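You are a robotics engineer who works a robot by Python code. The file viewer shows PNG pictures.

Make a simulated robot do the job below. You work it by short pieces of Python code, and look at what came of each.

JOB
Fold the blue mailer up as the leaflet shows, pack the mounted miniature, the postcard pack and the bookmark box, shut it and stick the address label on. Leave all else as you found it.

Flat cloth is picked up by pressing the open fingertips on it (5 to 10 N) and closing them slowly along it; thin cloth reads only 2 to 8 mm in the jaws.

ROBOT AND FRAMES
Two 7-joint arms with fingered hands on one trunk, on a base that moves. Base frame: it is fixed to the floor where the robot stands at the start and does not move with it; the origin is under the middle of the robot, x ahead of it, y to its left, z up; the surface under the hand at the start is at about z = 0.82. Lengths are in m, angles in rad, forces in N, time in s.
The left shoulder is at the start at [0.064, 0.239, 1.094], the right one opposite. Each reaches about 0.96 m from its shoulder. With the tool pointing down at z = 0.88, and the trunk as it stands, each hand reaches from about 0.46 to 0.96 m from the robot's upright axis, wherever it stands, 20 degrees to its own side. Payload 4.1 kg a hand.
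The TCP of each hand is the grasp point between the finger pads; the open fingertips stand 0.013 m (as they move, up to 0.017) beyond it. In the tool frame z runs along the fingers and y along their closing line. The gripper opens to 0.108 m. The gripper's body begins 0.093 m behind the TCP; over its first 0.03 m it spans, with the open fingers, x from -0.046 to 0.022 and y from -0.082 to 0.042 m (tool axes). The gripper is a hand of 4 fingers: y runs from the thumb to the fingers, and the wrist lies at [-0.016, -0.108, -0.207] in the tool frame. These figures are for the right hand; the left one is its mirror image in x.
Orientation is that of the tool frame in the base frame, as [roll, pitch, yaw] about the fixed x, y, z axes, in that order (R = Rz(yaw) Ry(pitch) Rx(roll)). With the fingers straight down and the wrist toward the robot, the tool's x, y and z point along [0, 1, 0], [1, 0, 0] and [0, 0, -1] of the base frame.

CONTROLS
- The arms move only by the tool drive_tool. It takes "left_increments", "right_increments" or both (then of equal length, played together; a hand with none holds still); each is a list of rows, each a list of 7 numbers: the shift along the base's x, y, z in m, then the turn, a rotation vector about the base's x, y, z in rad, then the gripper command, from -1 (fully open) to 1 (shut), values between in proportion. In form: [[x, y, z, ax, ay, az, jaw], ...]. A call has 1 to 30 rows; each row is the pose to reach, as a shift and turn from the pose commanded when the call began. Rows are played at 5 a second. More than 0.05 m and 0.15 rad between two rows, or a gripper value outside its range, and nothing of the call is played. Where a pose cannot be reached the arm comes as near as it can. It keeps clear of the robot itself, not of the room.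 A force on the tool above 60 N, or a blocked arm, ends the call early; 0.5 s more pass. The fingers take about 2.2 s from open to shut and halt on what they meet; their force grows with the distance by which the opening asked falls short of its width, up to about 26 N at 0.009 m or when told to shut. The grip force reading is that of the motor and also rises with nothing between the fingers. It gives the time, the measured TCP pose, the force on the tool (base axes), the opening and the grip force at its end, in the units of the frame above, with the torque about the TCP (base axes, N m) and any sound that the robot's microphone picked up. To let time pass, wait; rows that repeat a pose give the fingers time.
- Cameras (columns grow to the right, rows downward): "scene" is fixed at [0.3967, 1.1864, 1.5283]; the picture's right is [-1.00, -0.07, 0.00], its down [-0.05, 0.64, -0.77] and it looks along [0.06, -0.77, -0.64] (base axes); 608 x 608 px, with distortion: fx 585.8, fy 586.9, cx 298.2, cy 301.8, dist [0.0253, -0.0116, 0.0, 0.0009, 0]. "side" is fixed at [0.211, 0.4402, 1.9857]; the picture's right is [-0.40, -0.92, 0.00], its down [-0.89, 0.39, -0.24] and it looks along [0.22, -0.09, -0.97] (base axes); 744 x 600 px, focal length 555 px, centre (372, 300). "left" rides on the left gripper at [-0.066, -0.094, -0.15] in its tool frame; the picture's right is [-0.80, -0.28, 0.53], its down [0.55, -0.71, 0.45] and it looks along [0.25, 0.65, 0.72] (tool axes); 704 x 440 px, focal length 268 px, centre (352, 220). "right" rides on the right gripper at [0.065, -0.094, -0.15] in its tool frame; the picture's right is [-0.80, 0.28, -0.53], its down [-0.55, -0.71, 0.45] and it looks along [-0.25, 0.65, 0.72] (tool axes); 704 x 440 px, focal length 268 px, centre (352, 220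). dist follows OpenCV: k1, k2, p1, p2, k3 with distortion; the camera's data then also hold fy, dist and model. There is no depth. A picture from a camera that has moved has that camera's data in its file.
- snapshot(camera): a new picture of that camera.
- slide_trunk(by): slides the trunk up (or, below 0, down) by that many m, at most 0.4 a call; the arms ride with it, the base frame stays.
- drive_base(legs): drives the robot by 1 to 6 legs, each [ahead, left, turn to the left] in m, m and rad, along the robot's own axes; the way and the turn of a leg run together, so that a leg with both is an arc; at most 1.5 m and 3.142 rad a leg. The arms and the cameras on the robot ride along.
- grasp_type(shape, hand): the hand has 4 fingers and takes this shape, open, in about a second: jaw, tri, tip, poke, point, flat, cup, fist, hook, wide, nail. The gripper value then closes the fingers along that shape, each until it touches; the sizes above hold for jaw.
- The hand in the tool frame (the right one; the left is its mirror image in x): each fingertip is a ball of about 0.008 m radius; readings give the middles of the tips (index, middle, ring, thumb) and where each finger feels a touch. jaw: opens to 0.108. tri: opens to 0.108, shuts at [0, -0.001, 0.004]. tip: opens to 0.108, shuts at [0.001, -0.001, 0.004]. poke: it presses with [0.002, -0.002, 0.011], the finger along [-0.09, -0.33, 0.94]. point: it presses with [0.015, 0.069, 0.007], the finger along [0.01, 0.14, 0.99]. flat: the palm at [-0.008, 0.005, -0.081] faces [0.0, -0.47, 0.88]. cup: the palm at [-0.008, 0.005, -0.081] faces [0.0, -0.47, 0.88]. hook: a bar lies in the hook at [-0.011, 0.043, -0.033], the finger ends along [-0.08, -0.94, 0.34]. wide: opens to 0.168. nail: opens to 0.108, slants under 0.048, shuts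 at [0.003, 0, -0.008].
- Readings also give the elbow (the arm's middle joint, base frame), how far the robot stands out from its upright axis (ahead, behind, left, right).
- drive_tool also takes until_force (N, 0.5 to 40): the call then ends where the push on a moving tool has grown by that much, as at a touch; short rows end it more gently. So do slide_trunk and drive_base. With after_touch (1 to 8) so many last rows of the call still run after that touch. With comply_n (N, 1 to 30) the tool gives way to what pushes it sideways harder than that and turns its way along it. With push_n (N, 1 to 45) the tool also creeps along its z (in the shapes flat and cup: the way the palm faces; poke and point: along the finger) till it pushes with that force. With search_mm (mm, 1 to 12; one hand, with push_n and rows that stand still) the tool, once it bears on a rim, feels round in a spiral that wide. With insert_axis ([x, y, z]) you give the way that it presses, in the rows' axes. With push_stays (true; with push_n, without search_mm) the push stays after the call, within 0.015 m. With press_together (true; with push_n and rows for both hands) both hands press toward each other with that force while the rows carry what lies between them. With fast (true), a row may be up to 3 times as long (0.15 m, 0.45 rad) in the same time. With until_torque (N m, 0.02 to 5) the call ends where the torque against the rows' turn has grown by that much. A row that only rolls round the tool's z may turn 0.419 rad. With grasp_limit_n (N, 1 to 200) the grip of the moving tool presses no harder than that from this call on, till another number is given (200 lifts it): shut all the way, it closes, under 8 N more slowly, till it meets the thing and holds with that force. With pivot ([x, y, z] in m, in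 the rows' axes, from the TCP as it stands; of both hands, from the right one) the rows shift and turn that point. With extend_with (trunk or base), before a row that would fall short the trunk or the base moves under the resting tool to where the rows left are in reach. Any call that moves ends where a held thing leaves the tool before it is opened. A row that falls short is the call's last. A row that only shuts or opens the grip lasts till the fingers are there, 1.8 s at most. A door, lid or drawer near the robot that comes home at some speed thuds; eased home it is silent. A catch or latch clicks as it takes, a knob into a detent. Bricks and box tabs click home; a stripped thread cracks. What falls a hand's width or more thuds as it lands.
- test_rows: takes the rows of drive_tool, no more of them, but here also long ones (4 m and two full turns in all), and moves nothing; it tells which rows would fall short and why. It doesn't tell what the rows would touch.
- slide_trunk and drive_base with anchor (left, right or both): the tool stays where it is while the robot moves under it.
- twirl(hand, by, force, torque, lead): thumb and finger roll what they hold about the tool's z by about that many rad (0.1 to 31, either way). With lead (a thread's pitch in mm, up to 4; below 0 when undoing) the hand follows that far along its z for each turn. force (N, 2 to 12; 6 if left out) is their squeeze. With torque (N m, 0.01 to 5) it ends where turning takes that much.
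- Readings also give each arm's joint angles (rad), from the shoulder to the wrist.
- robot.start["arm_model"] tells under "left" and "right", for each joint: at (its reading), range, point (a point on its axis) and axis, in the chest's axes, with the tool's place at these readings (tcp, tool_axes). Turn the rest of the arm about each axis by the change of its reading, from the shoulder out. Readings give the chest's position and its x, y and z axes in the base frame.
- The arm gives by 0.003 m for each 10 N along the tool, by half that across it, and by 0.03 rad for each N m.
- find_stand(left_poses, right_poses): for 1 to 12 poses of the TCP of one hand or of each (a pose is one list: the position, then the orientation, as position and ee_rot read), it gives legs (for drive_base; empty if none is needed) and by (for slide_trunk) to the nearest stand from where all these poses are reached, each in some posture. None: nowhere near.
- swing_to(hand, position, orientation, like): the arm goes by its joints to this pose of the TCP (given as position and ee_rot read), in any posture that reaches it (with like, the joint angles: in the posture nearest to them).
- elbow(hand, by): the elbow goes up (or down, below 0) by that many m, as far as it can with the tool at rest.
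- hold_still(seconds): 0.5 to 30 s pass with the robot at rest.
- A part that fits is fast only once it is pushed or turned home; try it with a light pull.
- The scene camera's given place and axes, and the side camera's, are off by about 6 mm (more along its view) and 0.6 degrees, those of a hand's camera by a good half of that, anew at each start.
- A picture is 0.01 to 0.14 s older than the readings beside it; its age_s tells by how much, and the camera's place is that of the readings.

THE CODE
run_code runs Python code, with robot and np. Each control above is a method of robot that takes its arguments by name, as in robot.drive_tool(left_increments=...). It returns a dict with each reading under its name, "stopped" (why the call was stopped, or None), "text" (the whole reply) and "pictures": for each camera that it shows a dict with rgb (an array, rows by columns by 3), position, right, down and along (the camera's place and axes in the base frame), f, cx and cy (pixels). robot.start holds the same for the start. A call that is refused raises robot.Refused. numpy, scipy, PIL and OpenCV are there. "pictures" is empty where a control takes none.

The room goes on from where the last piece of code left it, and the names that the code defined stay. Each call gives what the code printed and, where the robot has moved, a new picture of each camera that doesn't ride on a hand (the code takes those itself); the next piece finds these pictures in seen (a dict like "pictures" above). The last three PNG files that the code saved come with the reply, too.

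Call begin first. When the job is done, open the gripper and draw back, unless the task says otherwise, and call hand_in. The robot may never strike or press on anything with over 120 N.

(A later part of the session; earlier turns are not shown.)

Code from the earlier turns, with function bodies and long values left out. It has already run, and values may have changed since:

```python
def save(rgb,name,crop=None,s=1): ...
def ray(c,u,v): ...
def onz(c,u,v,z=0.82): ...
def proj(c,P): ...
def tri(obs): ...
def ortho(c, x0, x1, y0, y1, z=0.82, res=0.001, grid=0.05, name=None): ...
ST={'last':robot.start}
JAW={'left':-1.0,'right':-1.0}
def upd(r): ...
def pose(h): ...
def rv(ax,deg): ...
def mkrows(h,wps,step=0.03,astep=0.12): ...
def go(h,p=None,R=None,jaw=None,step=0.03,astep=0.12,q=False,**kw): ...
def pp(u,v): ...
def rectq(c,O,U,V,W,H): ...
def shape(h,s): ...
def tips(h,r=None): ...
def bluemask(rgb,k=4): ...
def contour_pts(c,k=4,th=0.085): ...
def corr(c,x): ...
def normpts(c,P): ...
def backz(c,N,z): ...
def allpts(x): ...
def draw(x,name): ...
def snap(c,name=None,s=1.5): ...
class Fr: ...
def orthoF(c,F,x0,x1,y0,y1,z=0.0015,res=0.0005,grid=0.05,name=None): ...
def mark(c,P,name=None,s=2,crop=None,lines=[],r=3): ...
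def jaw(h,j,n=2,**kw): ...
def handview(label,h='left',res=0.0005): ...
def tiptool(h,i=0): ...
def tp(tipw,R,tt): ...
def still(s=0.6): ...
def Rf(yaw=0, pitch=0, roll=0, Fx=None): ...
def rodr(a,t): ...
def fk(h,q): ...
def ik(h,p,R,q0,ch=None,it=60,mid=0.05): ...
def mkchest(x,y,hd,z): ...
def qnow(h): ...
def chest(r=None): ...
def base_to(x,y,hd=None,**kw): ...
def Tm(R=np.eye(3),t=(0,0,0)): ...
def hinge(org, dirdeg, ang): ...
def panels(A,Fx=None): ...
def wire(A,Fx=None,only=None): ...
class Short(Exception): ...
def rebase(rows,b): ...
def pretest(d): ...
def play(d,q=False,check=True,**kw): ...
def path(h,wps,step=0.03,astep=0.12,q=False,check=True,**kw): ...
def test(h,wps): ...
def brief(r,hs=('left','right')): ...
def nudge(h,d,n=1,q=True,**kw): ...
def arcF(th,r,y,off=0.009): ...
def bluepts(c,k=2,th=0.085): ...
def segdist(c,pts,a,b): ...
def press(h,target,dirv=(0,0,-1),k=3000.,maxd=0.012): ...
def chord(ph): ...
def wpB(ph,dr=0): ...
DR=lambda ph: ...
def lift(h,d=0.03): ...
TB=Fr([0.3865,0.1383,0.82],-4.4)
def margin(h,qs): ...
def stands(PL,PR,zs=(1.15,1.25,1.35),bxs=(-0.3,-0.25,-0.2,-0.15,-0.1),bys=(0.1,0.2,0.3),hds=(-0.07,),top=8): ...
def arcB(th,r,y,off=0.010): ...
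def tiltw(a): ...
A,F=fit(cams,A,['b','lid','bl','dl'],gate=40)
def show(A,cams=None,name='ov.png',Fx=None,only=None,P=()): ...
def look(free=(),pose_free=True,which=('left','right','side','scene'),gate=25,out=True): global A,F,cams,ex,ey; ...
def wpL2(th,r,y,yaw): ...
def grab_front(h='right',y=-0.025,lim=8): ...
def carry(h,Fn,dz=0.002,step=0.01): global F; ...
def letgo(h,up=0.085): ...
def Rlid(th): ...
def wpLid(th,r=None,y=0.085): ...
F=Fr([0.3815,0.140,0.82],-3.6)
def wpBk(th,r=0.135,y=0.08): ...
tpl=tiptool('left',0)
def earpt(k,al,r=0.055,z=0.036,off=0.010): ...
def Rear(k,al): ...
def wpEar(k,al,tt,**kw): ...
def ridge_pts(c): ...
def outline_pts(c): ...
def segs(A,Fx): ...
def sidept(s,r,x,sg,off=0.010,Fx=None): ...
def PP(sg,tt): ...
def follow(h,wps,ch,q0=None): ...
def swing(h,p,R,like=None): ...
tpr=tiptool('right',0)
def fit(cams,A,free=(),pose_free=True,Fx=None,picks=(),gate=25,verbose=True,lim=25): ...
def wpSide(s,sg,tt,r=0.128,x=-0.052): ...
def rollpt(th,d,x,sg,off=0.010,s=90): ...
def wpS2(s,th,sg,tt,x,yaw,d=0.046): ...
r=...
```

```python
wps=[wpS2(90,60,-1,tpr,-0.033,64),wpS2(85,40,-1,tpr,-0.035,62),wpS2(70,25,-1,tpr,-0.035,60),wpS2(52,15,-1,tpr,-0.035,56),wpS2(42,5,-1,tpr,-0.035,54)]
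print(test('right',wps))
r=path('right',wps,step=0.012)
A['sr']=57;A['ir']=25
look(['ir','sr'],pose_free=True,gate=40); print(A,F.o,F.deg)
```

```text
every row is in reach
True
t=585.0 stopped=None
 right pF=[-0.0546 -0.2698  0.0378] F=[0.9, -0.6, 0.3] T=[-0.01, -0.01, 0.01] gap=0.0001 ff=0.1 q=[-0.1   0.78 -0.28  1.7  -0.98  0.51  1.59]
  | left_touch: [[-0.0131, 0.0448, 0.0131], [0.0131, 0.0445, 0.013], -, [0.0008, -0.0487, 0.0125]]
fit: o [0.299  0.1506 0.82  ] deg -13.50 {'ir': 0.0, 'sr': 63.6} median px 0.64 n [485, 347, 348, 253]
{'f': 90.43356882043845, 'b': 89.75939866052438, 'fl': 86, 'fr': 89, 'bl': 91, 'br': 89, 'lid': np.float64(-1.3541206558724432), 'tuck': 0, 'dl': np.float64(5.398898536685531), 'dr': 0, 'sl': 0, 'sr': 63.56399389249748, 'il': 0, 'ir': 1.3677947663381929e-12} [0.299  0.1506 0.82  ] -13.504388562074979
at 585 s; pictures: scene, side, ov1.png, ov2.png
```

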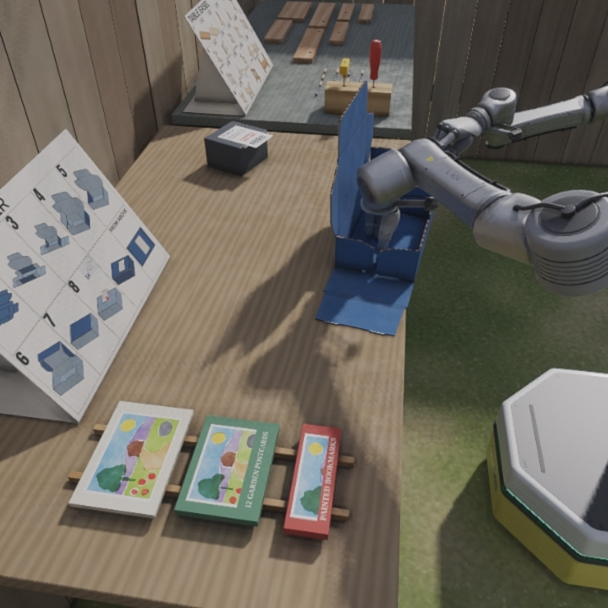

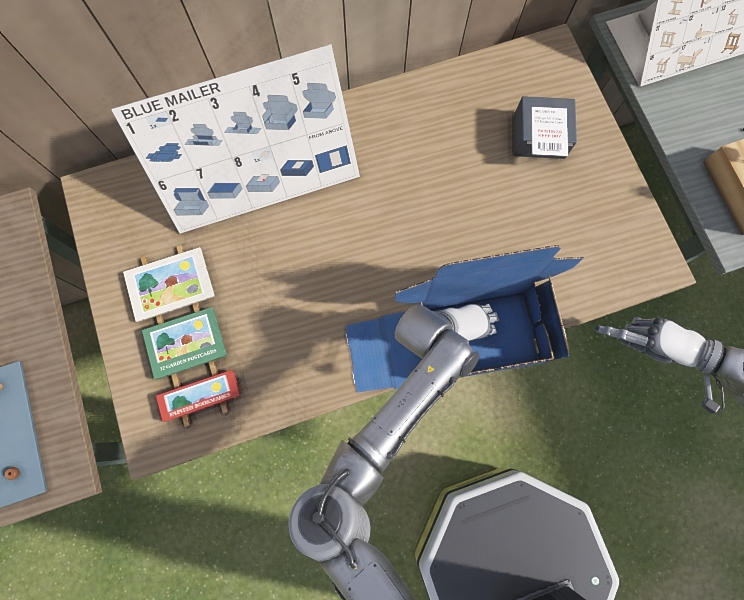

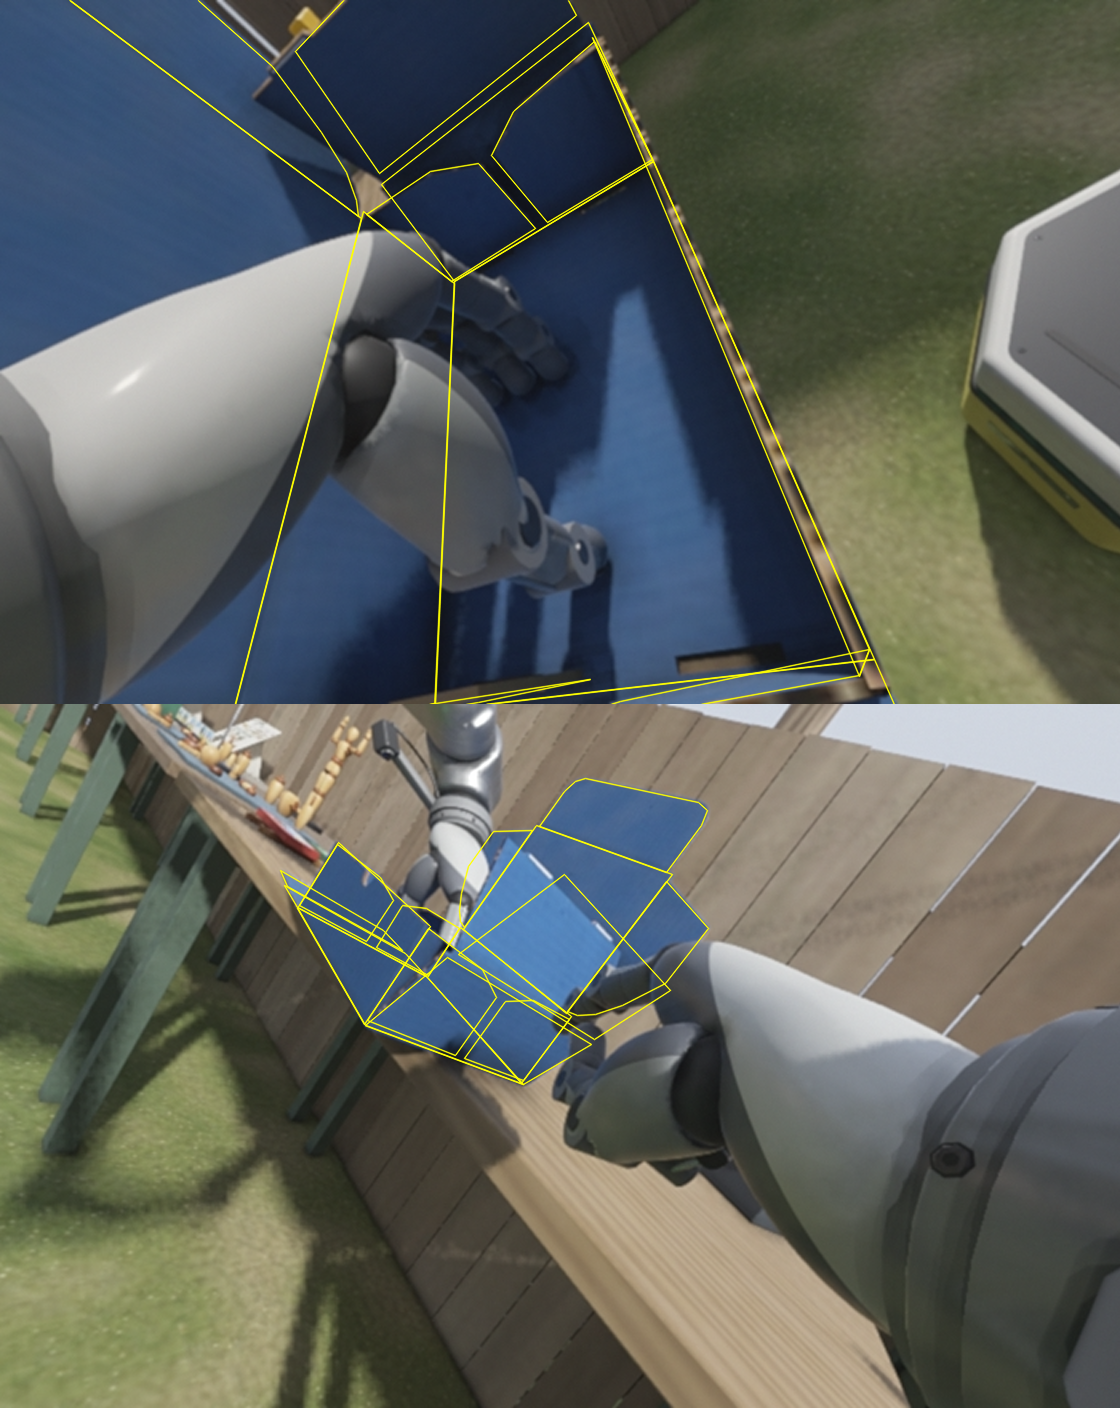

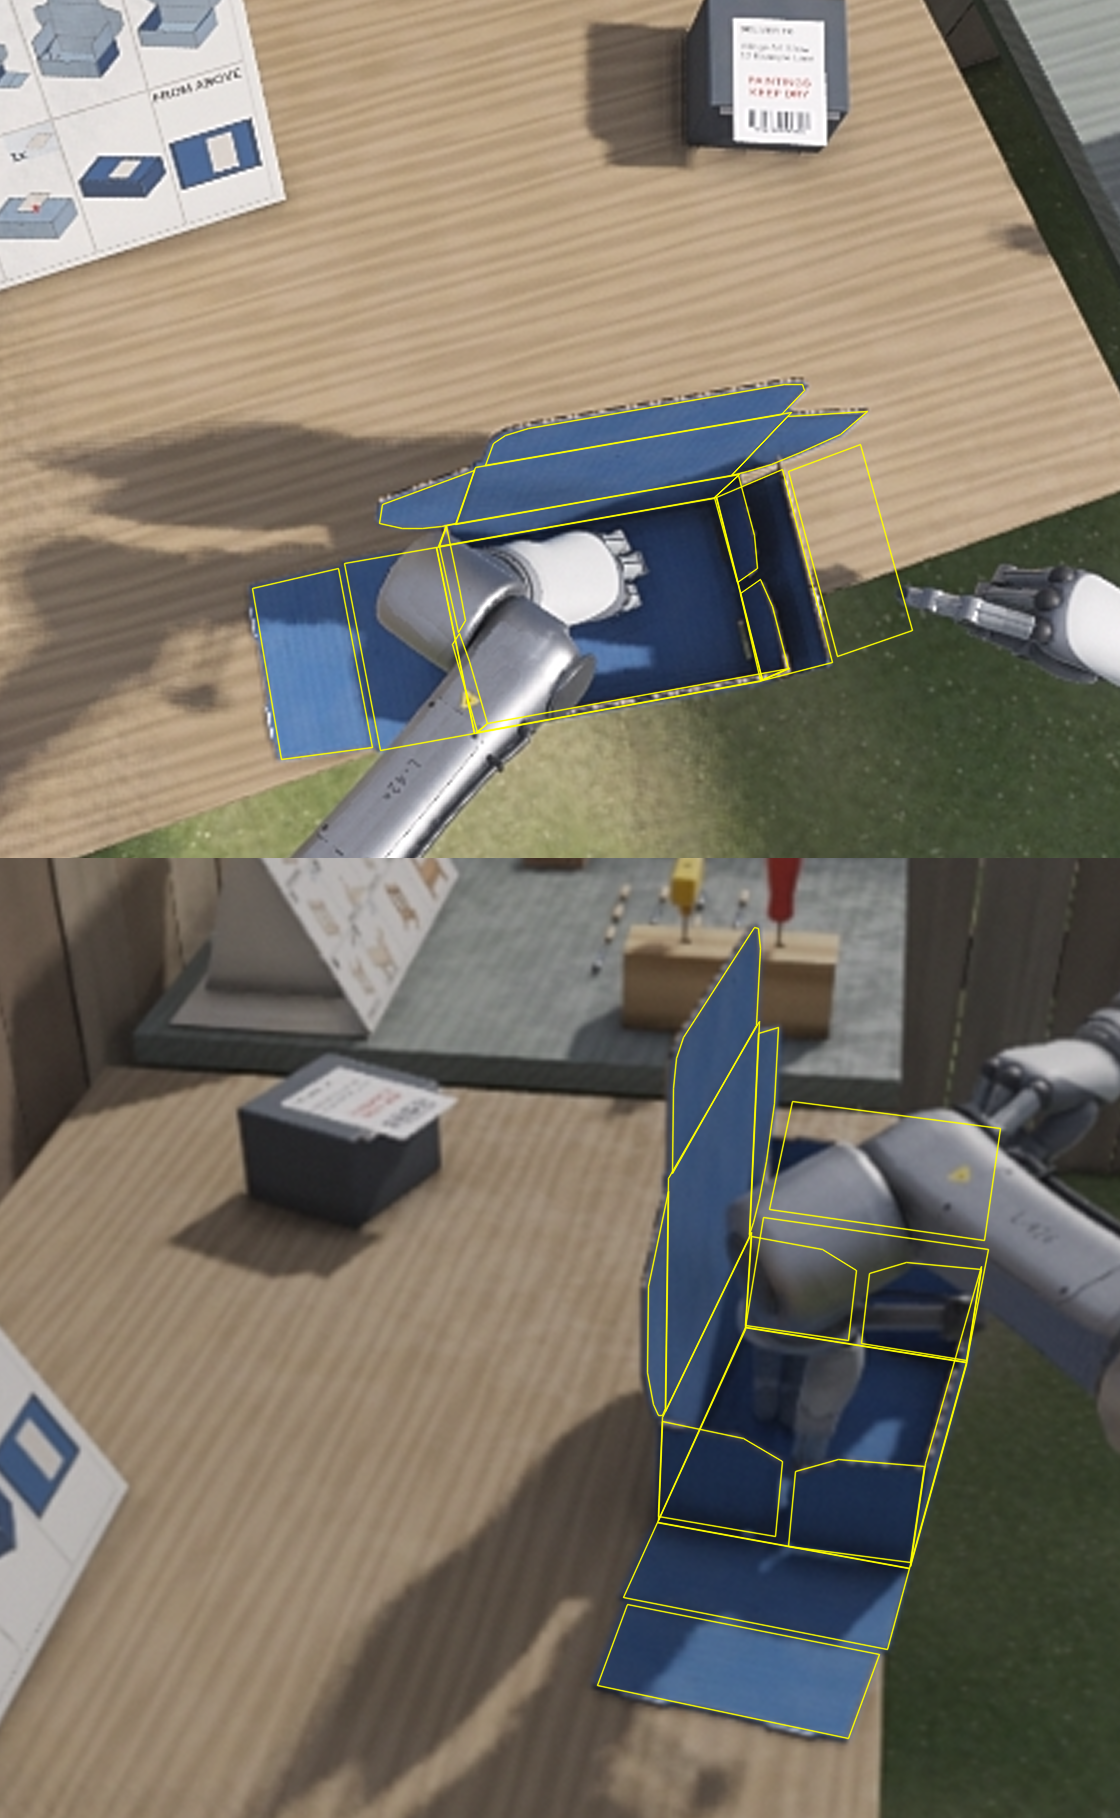

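```python
A['ir']=48; look(['ir','sr'],pose_free=True,gate=20,out=False)
lift('left',0.03)
wl=[(F.w(0.0,0.038,0.125),Rf(-78,0)),(F.w(-0.03,0.22,0.17),Rf(-55,10)),(F.w(-0.05,0.33,0.17),Rf(-40,25))]
print(test('left',wl))
path('left',wl,step=0.025)
p,R=pose('right')
wr=[(F.w(-0.07,-0.29,0.16),Rf(50,25))]
path('right',wr)
shape('right','jaw'); jaw('right',0.2,2)
wr=[(F.w(-0.10,-0.20,0.19),Rf(25,5)),(F.w(-0.085,-0.05,0.17),Rf(0,0))]
print(test('right',wr))
```

```text
fit: o [0.2988 0.1504 0.82  ] deg -13.68 {'ir': 46.3, 'sr': 67.1} median px 0.57 n [486, 348, 349, 263]
every row is in reach
True
t=591.6 stopped=None
 left pF=[-0.0517  0.3308  0.171 ] F=[0.0, -0.1, 0.2] T=[0.04, 0.0, 0.0] gap=0.0761 ff=0.1 q=[ 0.54  1.38 -0.67  1.94  1.86 -0.45 -0.53]
t=593.2 stopped=None
 right pF=[-0.0709 -0.2892  0.1577] F=[-1.0, -0.5, 0.6] T=[-0.01, 0.03, 0.0] gap=0.0001 ff=0.1 q=[ 0.21  1.49 -0.66  2.04 -1.18  0.14  2.42]
right jaw tips [[0.0091, 0.0623, 0.0038], [-0.0094, 0.0571, 0.0054], [-0.0283, 0.0499, 0.0017], [-0.0066, -0.0581, 0.003]] gap 0.102
every row is in reach
True
at 597 s; pictures: scene, side
```

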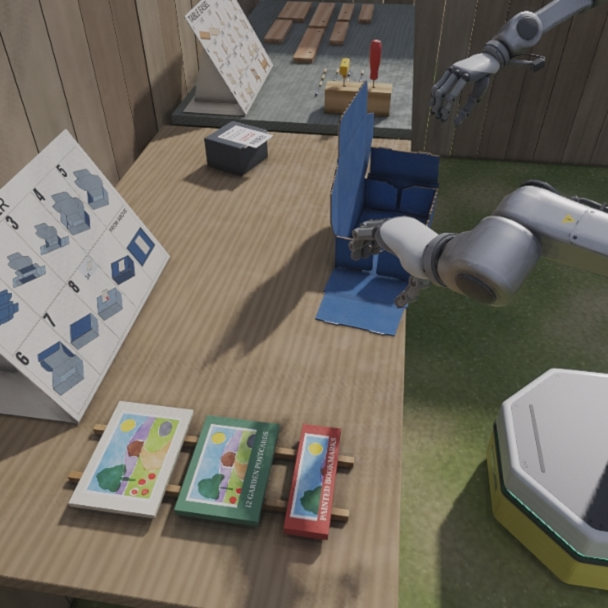

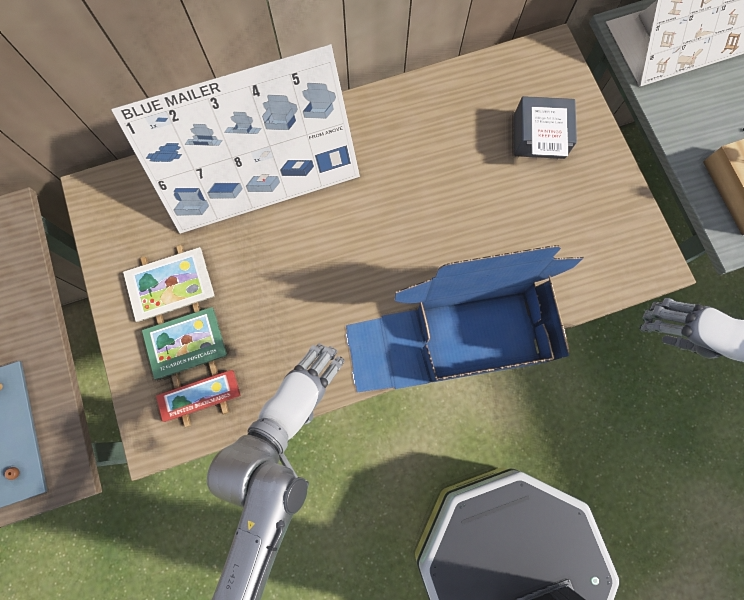

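```python
def rp2(th,d,s=90,off=0.009):
    # (u inward from the outer crease, z) of a finger-ball centre on the inner panel
    a=np.radians(s); top=np.array([-0.0765*np.cos(a),0.001+0.0765*np.sin(a)])
    def dr(b): return np.array([-np.cos(b),np.sin(b)])
    b1=a+np.radians(th)/2; b2=a+np.radians(th)
    n=np.array([-np.sin(b2),-np.cos(b2)])
    return top+0.0057*dr(b1)+d*dr(b2)+off*n
def g2j(g): return float(np.clip((0.0345-g)/0.0265,-1,1))
def wpJ(fin,thb,sg,x=-0.010,yaw=90,Fx=None):
    Fx=Fx or F; fin=np.array(fin); thb=np.array(thb); v=fin-thb; g=np.linalg.norm(v)/2; pit=np.degrees(np.arctan2(v[1],v[0]))
    R=Rf(-sg*yaw,pit,0,Fx); m=(fin+thb)/2
    return (Fx.w(x,sg*(0.119-m[0]),m[1])-R.apply([0,0,0.004]),R,g2j(g))
def rollseq(sg,Fx=None,x=-0.010):
    out=[]; off=np.array([-0.059,-0.0405])
    for s,th in ((60,40),(75,45),(90,50),(90,70),(90,90)):
        f=rp2(th,0.045,s); out.append(wpJ(f,f+off,sg,x,Fx=Fx))
    for th,d,zt in ((110,0.045,0.049),(130,0.045,0.046),(150,0.044,0.041),(165,0.043,0.038),(180,0.042,0.036)):
        out.append(wpJ(rp2(th,d),(-0.0095,zt),sg,x,Fx=Fx))
    return out
for w in rollseq(1): print(F.l(w[0]),np.round((F.R.inv()*w[1]).apply([0,0,1]),2),round(w[2],2))
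Fold=F
for dg in (0,):
    F=Fr(Fold.o,dg)
    PL=[wpSide(s,1,tpl) for s in (0,30,60,90)]+[wpS2(90,50,1,tpl,-0.035,60)]+[w[:2] for w in rollseq(1)[::2]]+[rollseq(1)[-1][:2],(F.w(0,0.035,0.015),Rf(-85,0))]
    PR=[(F.w(0,-0.025,0.015),Rf(80,0))]+[w[:2] for w in rollseq(-1)[::2]]+[rollseq(-1)[-1][:2]]
    print(dg); stands(PL,PR,zs=(1.2,1.3),bxs=(-0.33,-0.26,-0.19),bys=(0.1,0.15,0.21),hds=(0.0,))
F=Fold
print(ST['last']['chest position'])
```

```text
[-0.01    0.1911  0.1018] [ 0.   -0.57 -0.82] -0.05
[-0.01    0.1551  0.1071] [ 0.   -0.57 -0.82] -0.05
[-0.01    0.1197  0.1015] [ 0.   -0.57 -0.82] -0.05
[-0.01    0.1083  0.0891] [ 0.   -0.57 -0.82] -0.05
[-0.01    0.1017  0.0736] [ 0.   -0.57 -0.82] -0.05
[-0.01    0.1003  0.0651] [ 0.   -0.39 -0.92] 0.08
[-0.01    0.1019  0.0558] [ 0.   -0.21 -0.98] 0.24
[-0.01    0.1065  0.0472] [ 0.  -0.1 -1. ] 0.45
[-0.01    0.1111  0.0425] [ 0.   -0.03 -1.  ] 0.64
[-0.01    0.1163  0.0397] [-0.    0.02 -1.  ] 0.85
0
err 0.000 margin 0.55 z 1.30 x -0.33 y 0.10 hd 0.00 elbow z 0.97
err 0.000 margin 0.55 z 1.30 x -0.33 y 0.21 hd 0.00 elbow z 0.94
err 0.000 margin 0.54 z 1.30 x -0.33 y 0.15 hd 0.00 elbow z 0.96
err 0.000 margin 0.44 z 1.30 x -0.26 y 0.10 hd 0.00 elbow z 0.98
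err 0.000 margin 0.43 z 1.30 x -0.26 y 0.21 hd 0.00 elbow z 0.95
err 0.000 margin 0.42 z 1.30 x -0.26 y 0.15 hd 0.00 elbow z 0.96
err 0.000 margin 0.36 z 1.30 x -0.19 y 0.10 hd 0.00 elbow z 0.99
err 0.000 margin 0.34 z 1.30 x -0.19 y 0.15 hd 0.00 elbow z 0.98
[-0.3249, 0.2083, 1.2548]
at 597 s; pictures: none, as the robot has not moved
```

```python
path('right',wr,q=True)
grab_front('right',y=-0.025,lim=8)
look(['f'],pose_free=True,gate=20,out=False)
carry('right',Fr(F.o,1.0))
r=still(); brief(r,['right'])
look(['f'],pose_free=True,gate=25)
print(TB.l(F.o))
```

```text
t=607.8 stopped=None
 right pF=[-0.0764 -0.024   0.0452] F=[0.9, -0.2, 0.5] T=[0.03, 0.0, 0.02] gap=0.0000 ff=8.4 q=[ 1.58  0.52 -2.12  2.09  0.6  -1.28  2.47]
  | right_touch: [[0.0093, -0.001, 0.0047], -, [-0.0283, -0.0019, 0.0003], [0.0009, -0.0045, 0.0035]]
fit: o [0.2993 0.1519 0.82  ] deg -13.88 {'f': 86.1} median px 0.71 n [480, 646, 399, 264]
t=610.5 stopped=None
 right pF=[-0.0772 -0.0275  0.0457] F=[-0.5, 0.8, 0.1] T=[-0.01, 0.03, -0.05] gap=0.0000 ff=8.0 q=[ 1.58  0.62 -2.19  2.1   0.4  -1.08  2.29]
  | right_touch: [[0.0093, -0.0013, 0.0053], -, [-0.0268, -0.0038, 0.0011], [0.0008, -0.0053, 0.0027]]
fit: o [0.298  0.1463 0.82  ] deg -3.24 {'f': 87.8} median px 0.96 n [504, 677, 376, 189]
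[-0.0888  0.0011  0.    ]
at 611 s; pictures: scene, side, ov1.png, ov2.png
```

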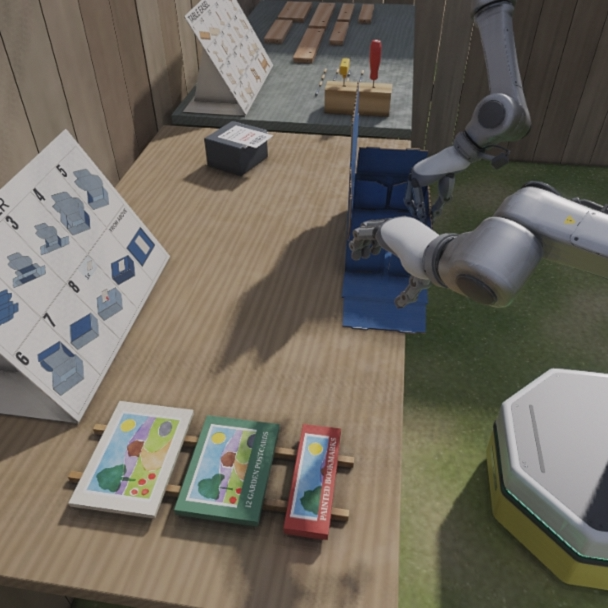

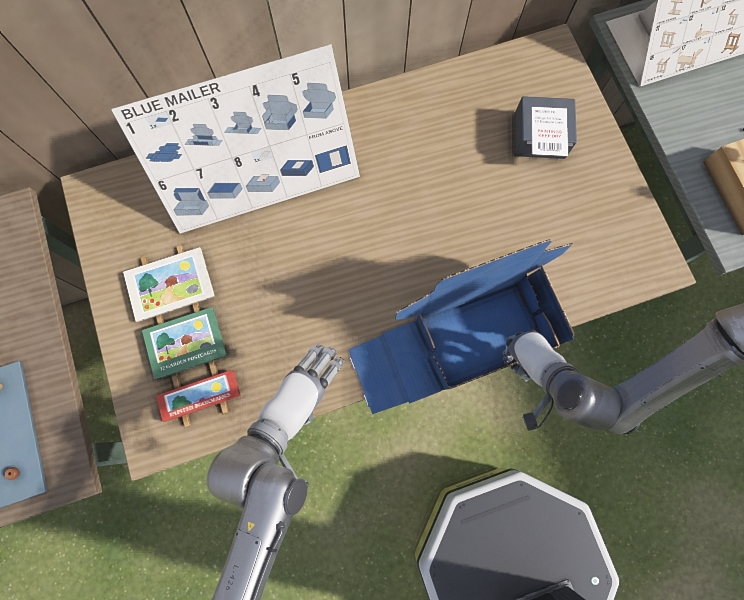

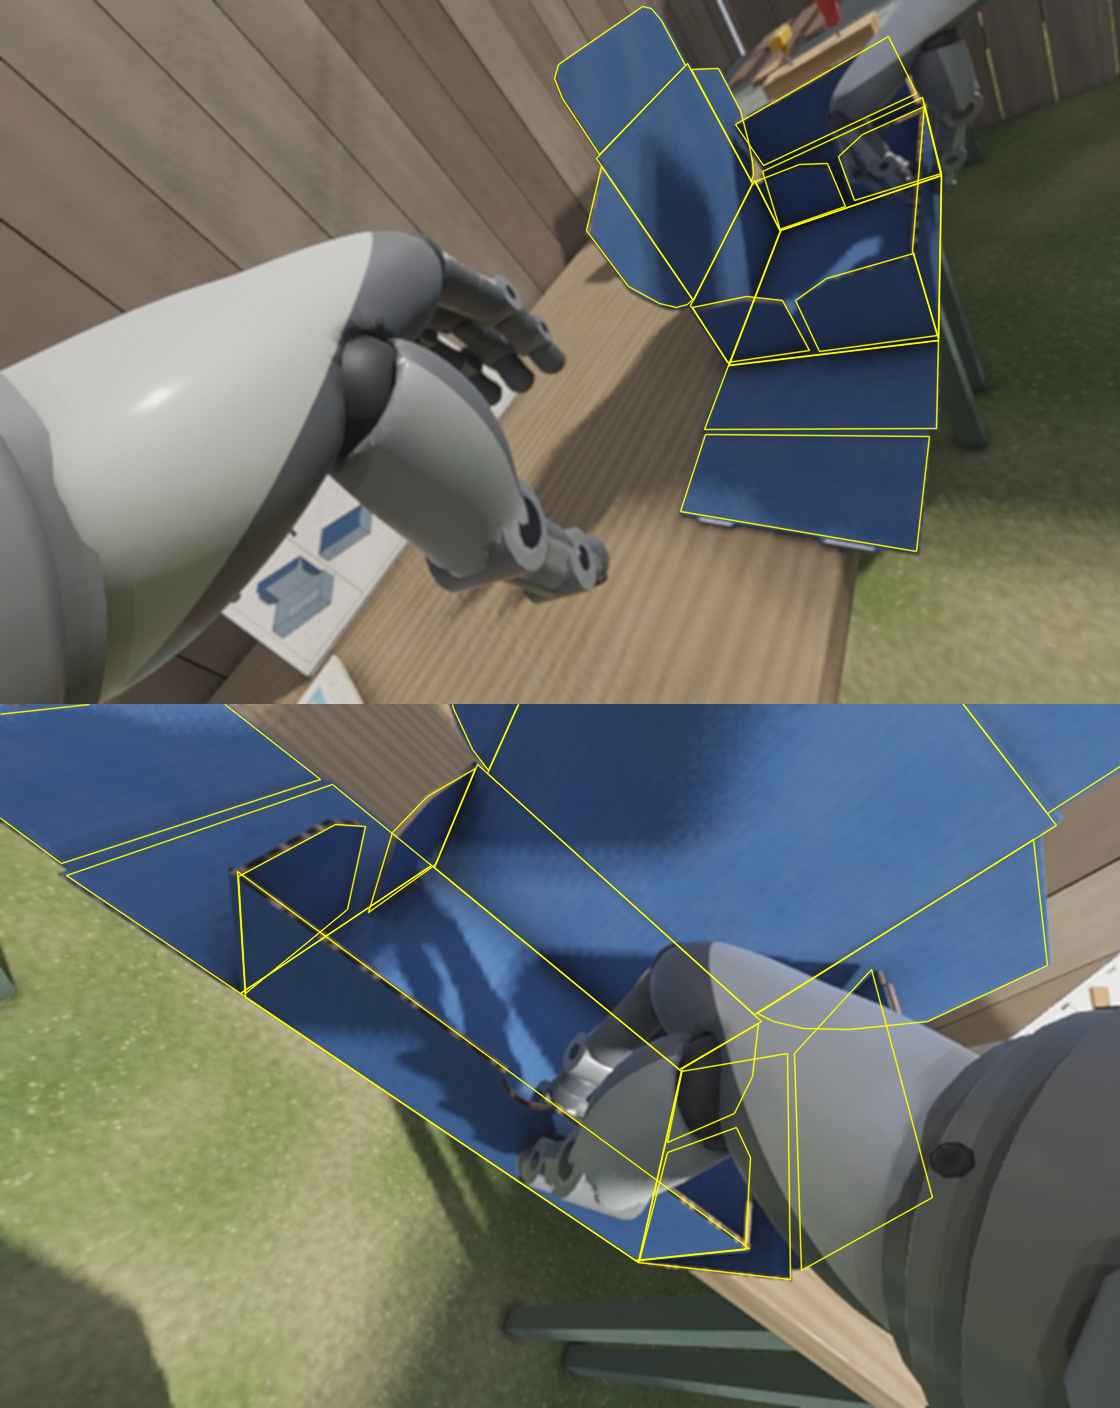

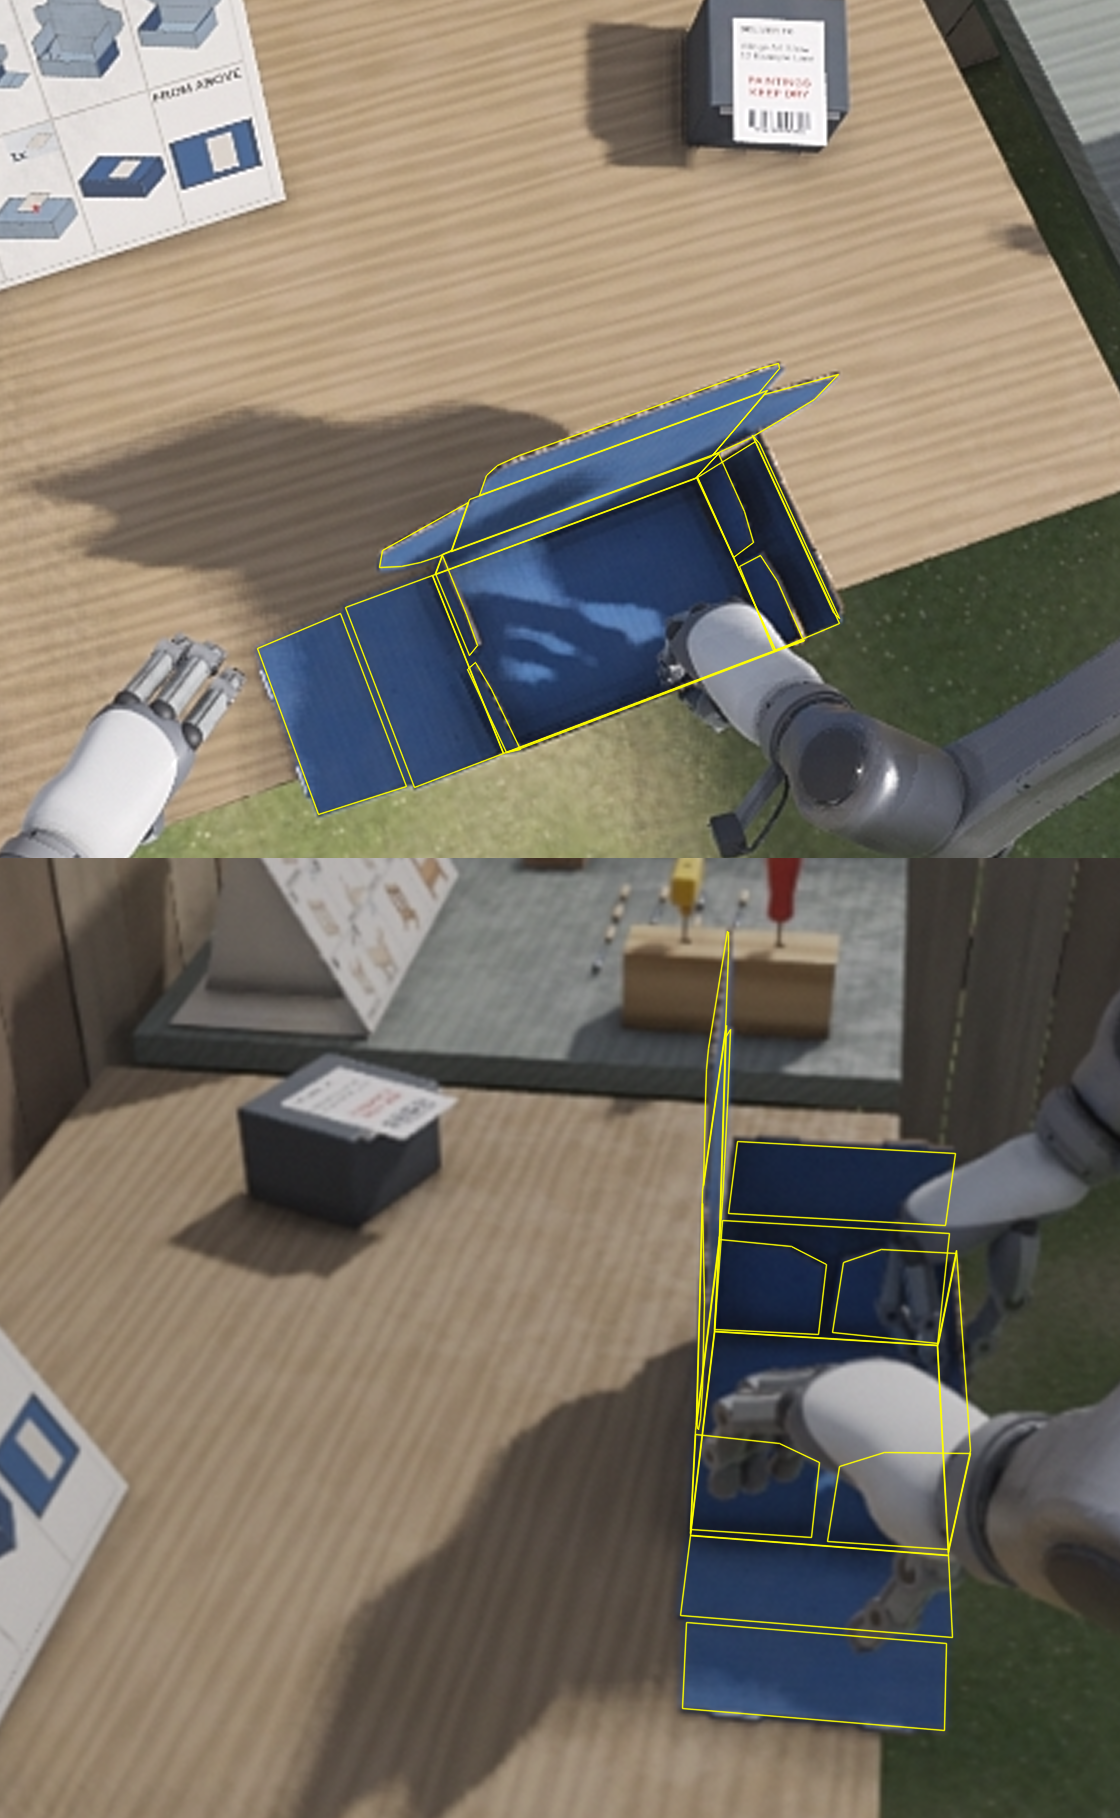

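```python
carry('right',Fr(F.o,F.deg+4.5))
letgo('right',0.085)
look(['f','b','sr','ir'],pose_free=True,gate=20)
print(TB.l(F.o),[F.l(TB.w(-0.1325,y,0)) for y in (0,0.25)])
```

```text
fit: o [0.2992 0.1474 0.82  ] deg 1.12 {'f': 86.8, 'b': 90.7, 'sr': 67.4, 'ir': 42.8} median px 0.72 n [476, 734, 355, 237]
[-0.0877  0.0024  0.    ] [array([-0.0448,  0.0019,  0.    ]), array([-0.0208,  0.2507,  0.    ])]
at 617 s; pictures: scene, side, ov1.png, ov2.png
```

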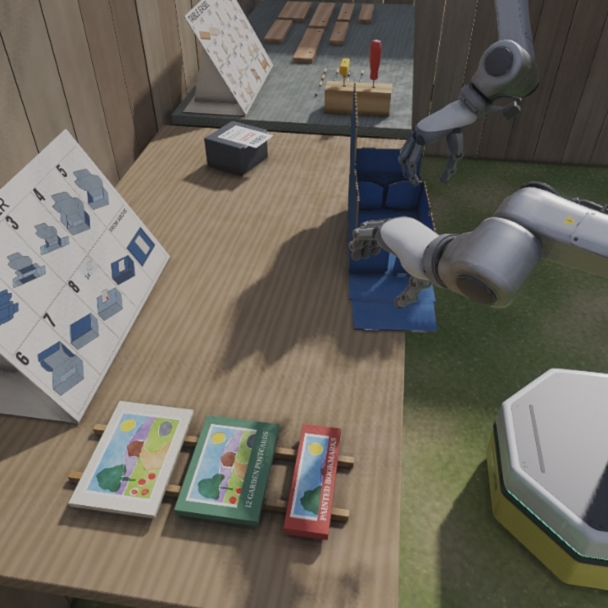

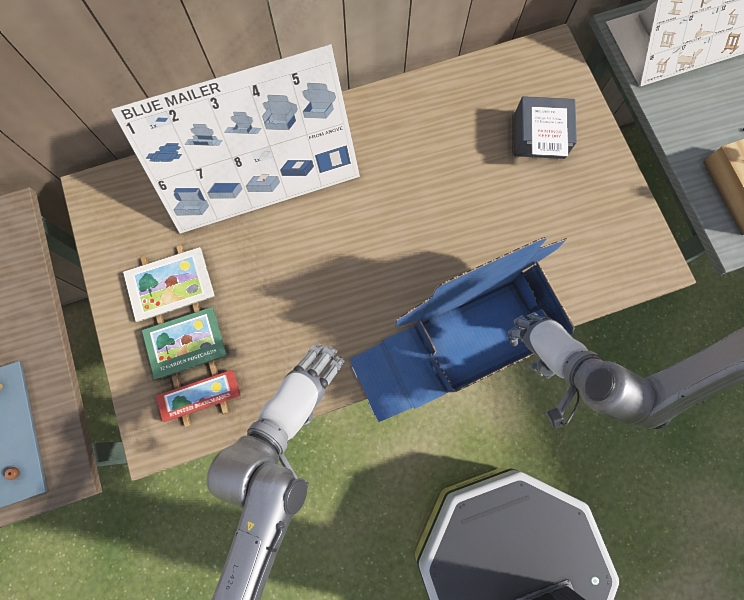

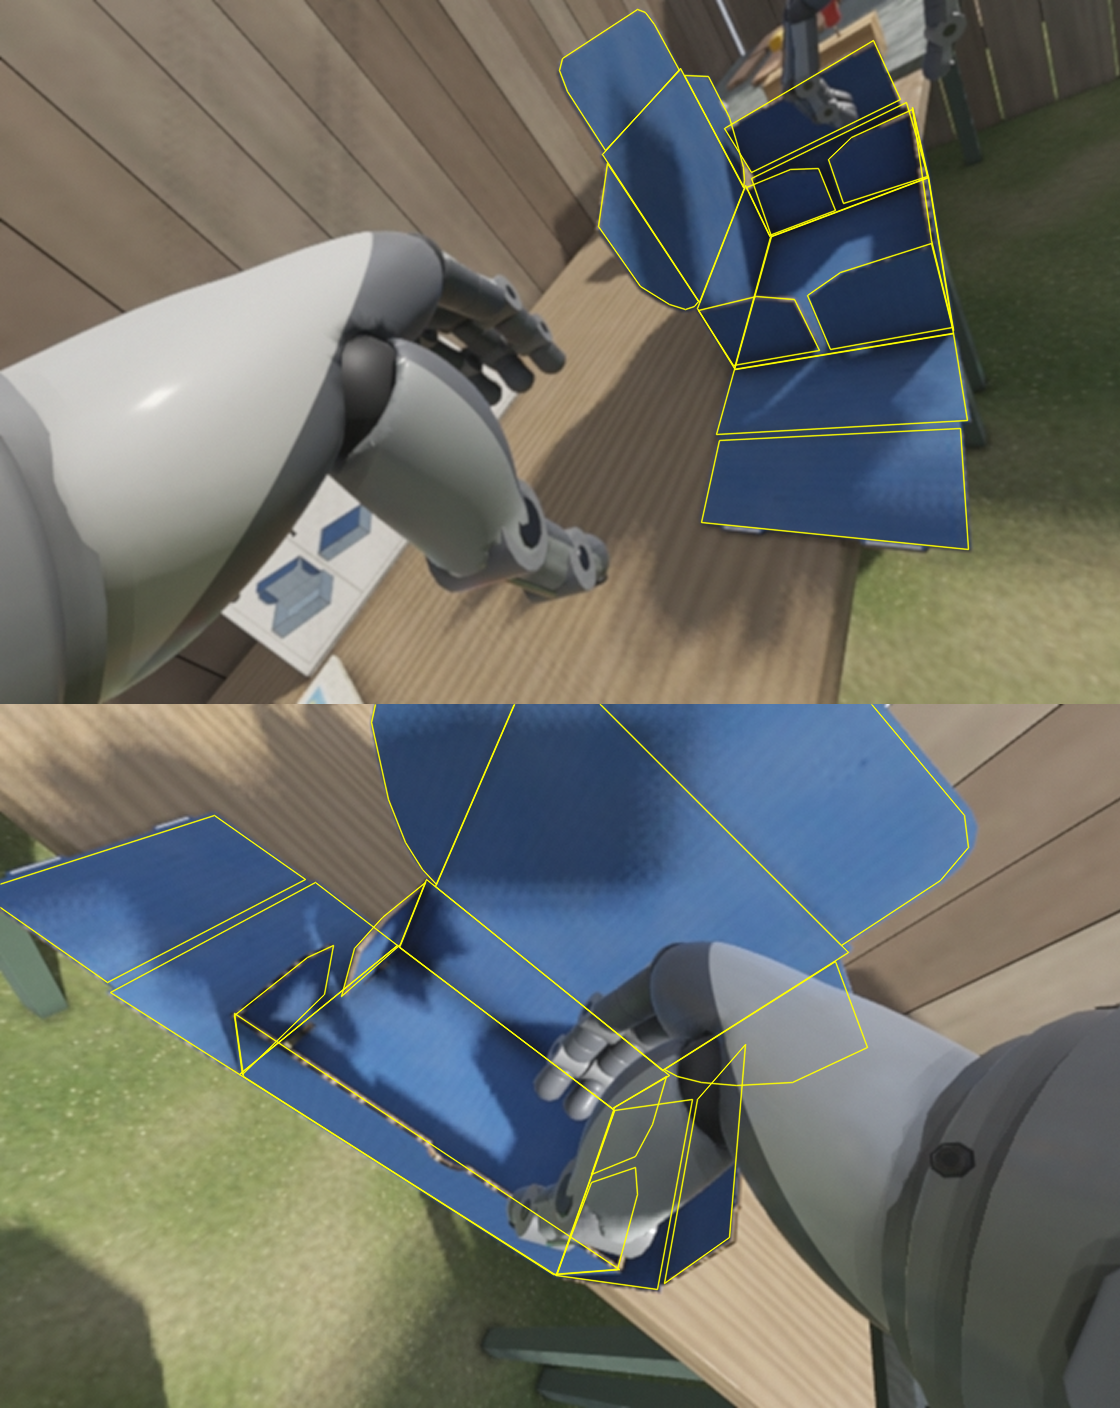

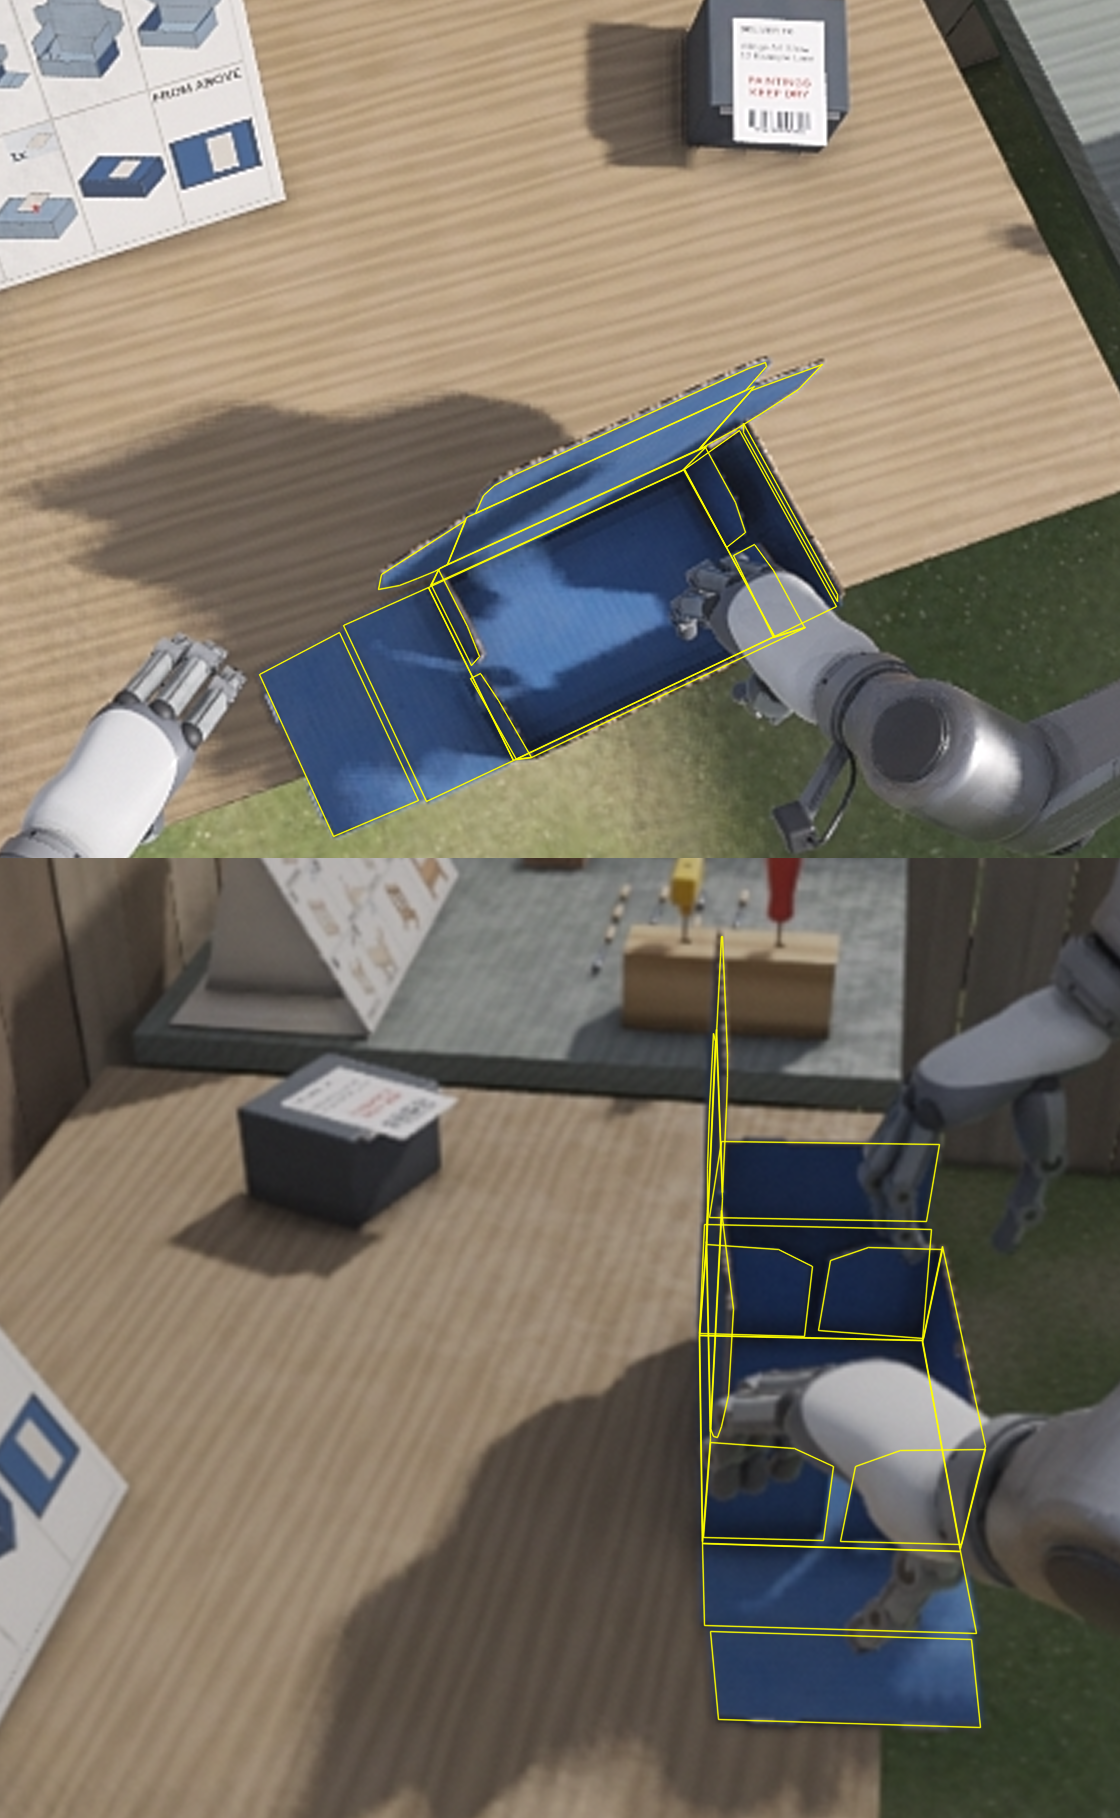

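```python
wr=[(F.w(-0.06,-0.025,0.16),Rf(10,0),-0.2),(F.w(-0.02,-0.02,0.16),Rf(50,0)),(F.w(-0.003,-0.022,0.15),Rf(80,0)),(F.w(-0.003,-0.022,0.10),Rf(80,0))]
print(test('right',wr+[(F.w(-0.003,-0.022,0.015),Rf(80,0))]))
path('right',wr,step=0.025)
r=path('right',[(F.w(-0.003,-0.022,0.03),Rf(80,0))],step=0.01,until_force=3)
look([],pose_free=True,gate=20)
```

```text
every row is in reach
True
t=620.1 stopped=None
 right pF=[-0.002  -0.0209  0.0995] F=[-0.2, 0.3, -0.5] T=[0.02, 0.03, -0.01] gap=0.0640 ff=0.0 q=[ 1.74  0.65 -2.35  1.56  0.29  0.36  1.24]
t=623.4 stopped=None
 right pF=[-0.0053 -0.0209  0.0298] F=[1.2, -0.4, 0.9] T=[0.0, 0.01, -0.02] gap=0.0640 ff=0.0 q=[ 1.59  0.61 -2.3   1.47  0.28  0.32  1.17]
fit: o [0.2997 0.1465 0.82  ] deg 1.20 {} median px 0.64 n [462, 446, 358, 254]
at 623 s; pictures: scene, side, ov1.png, ov2.png
```

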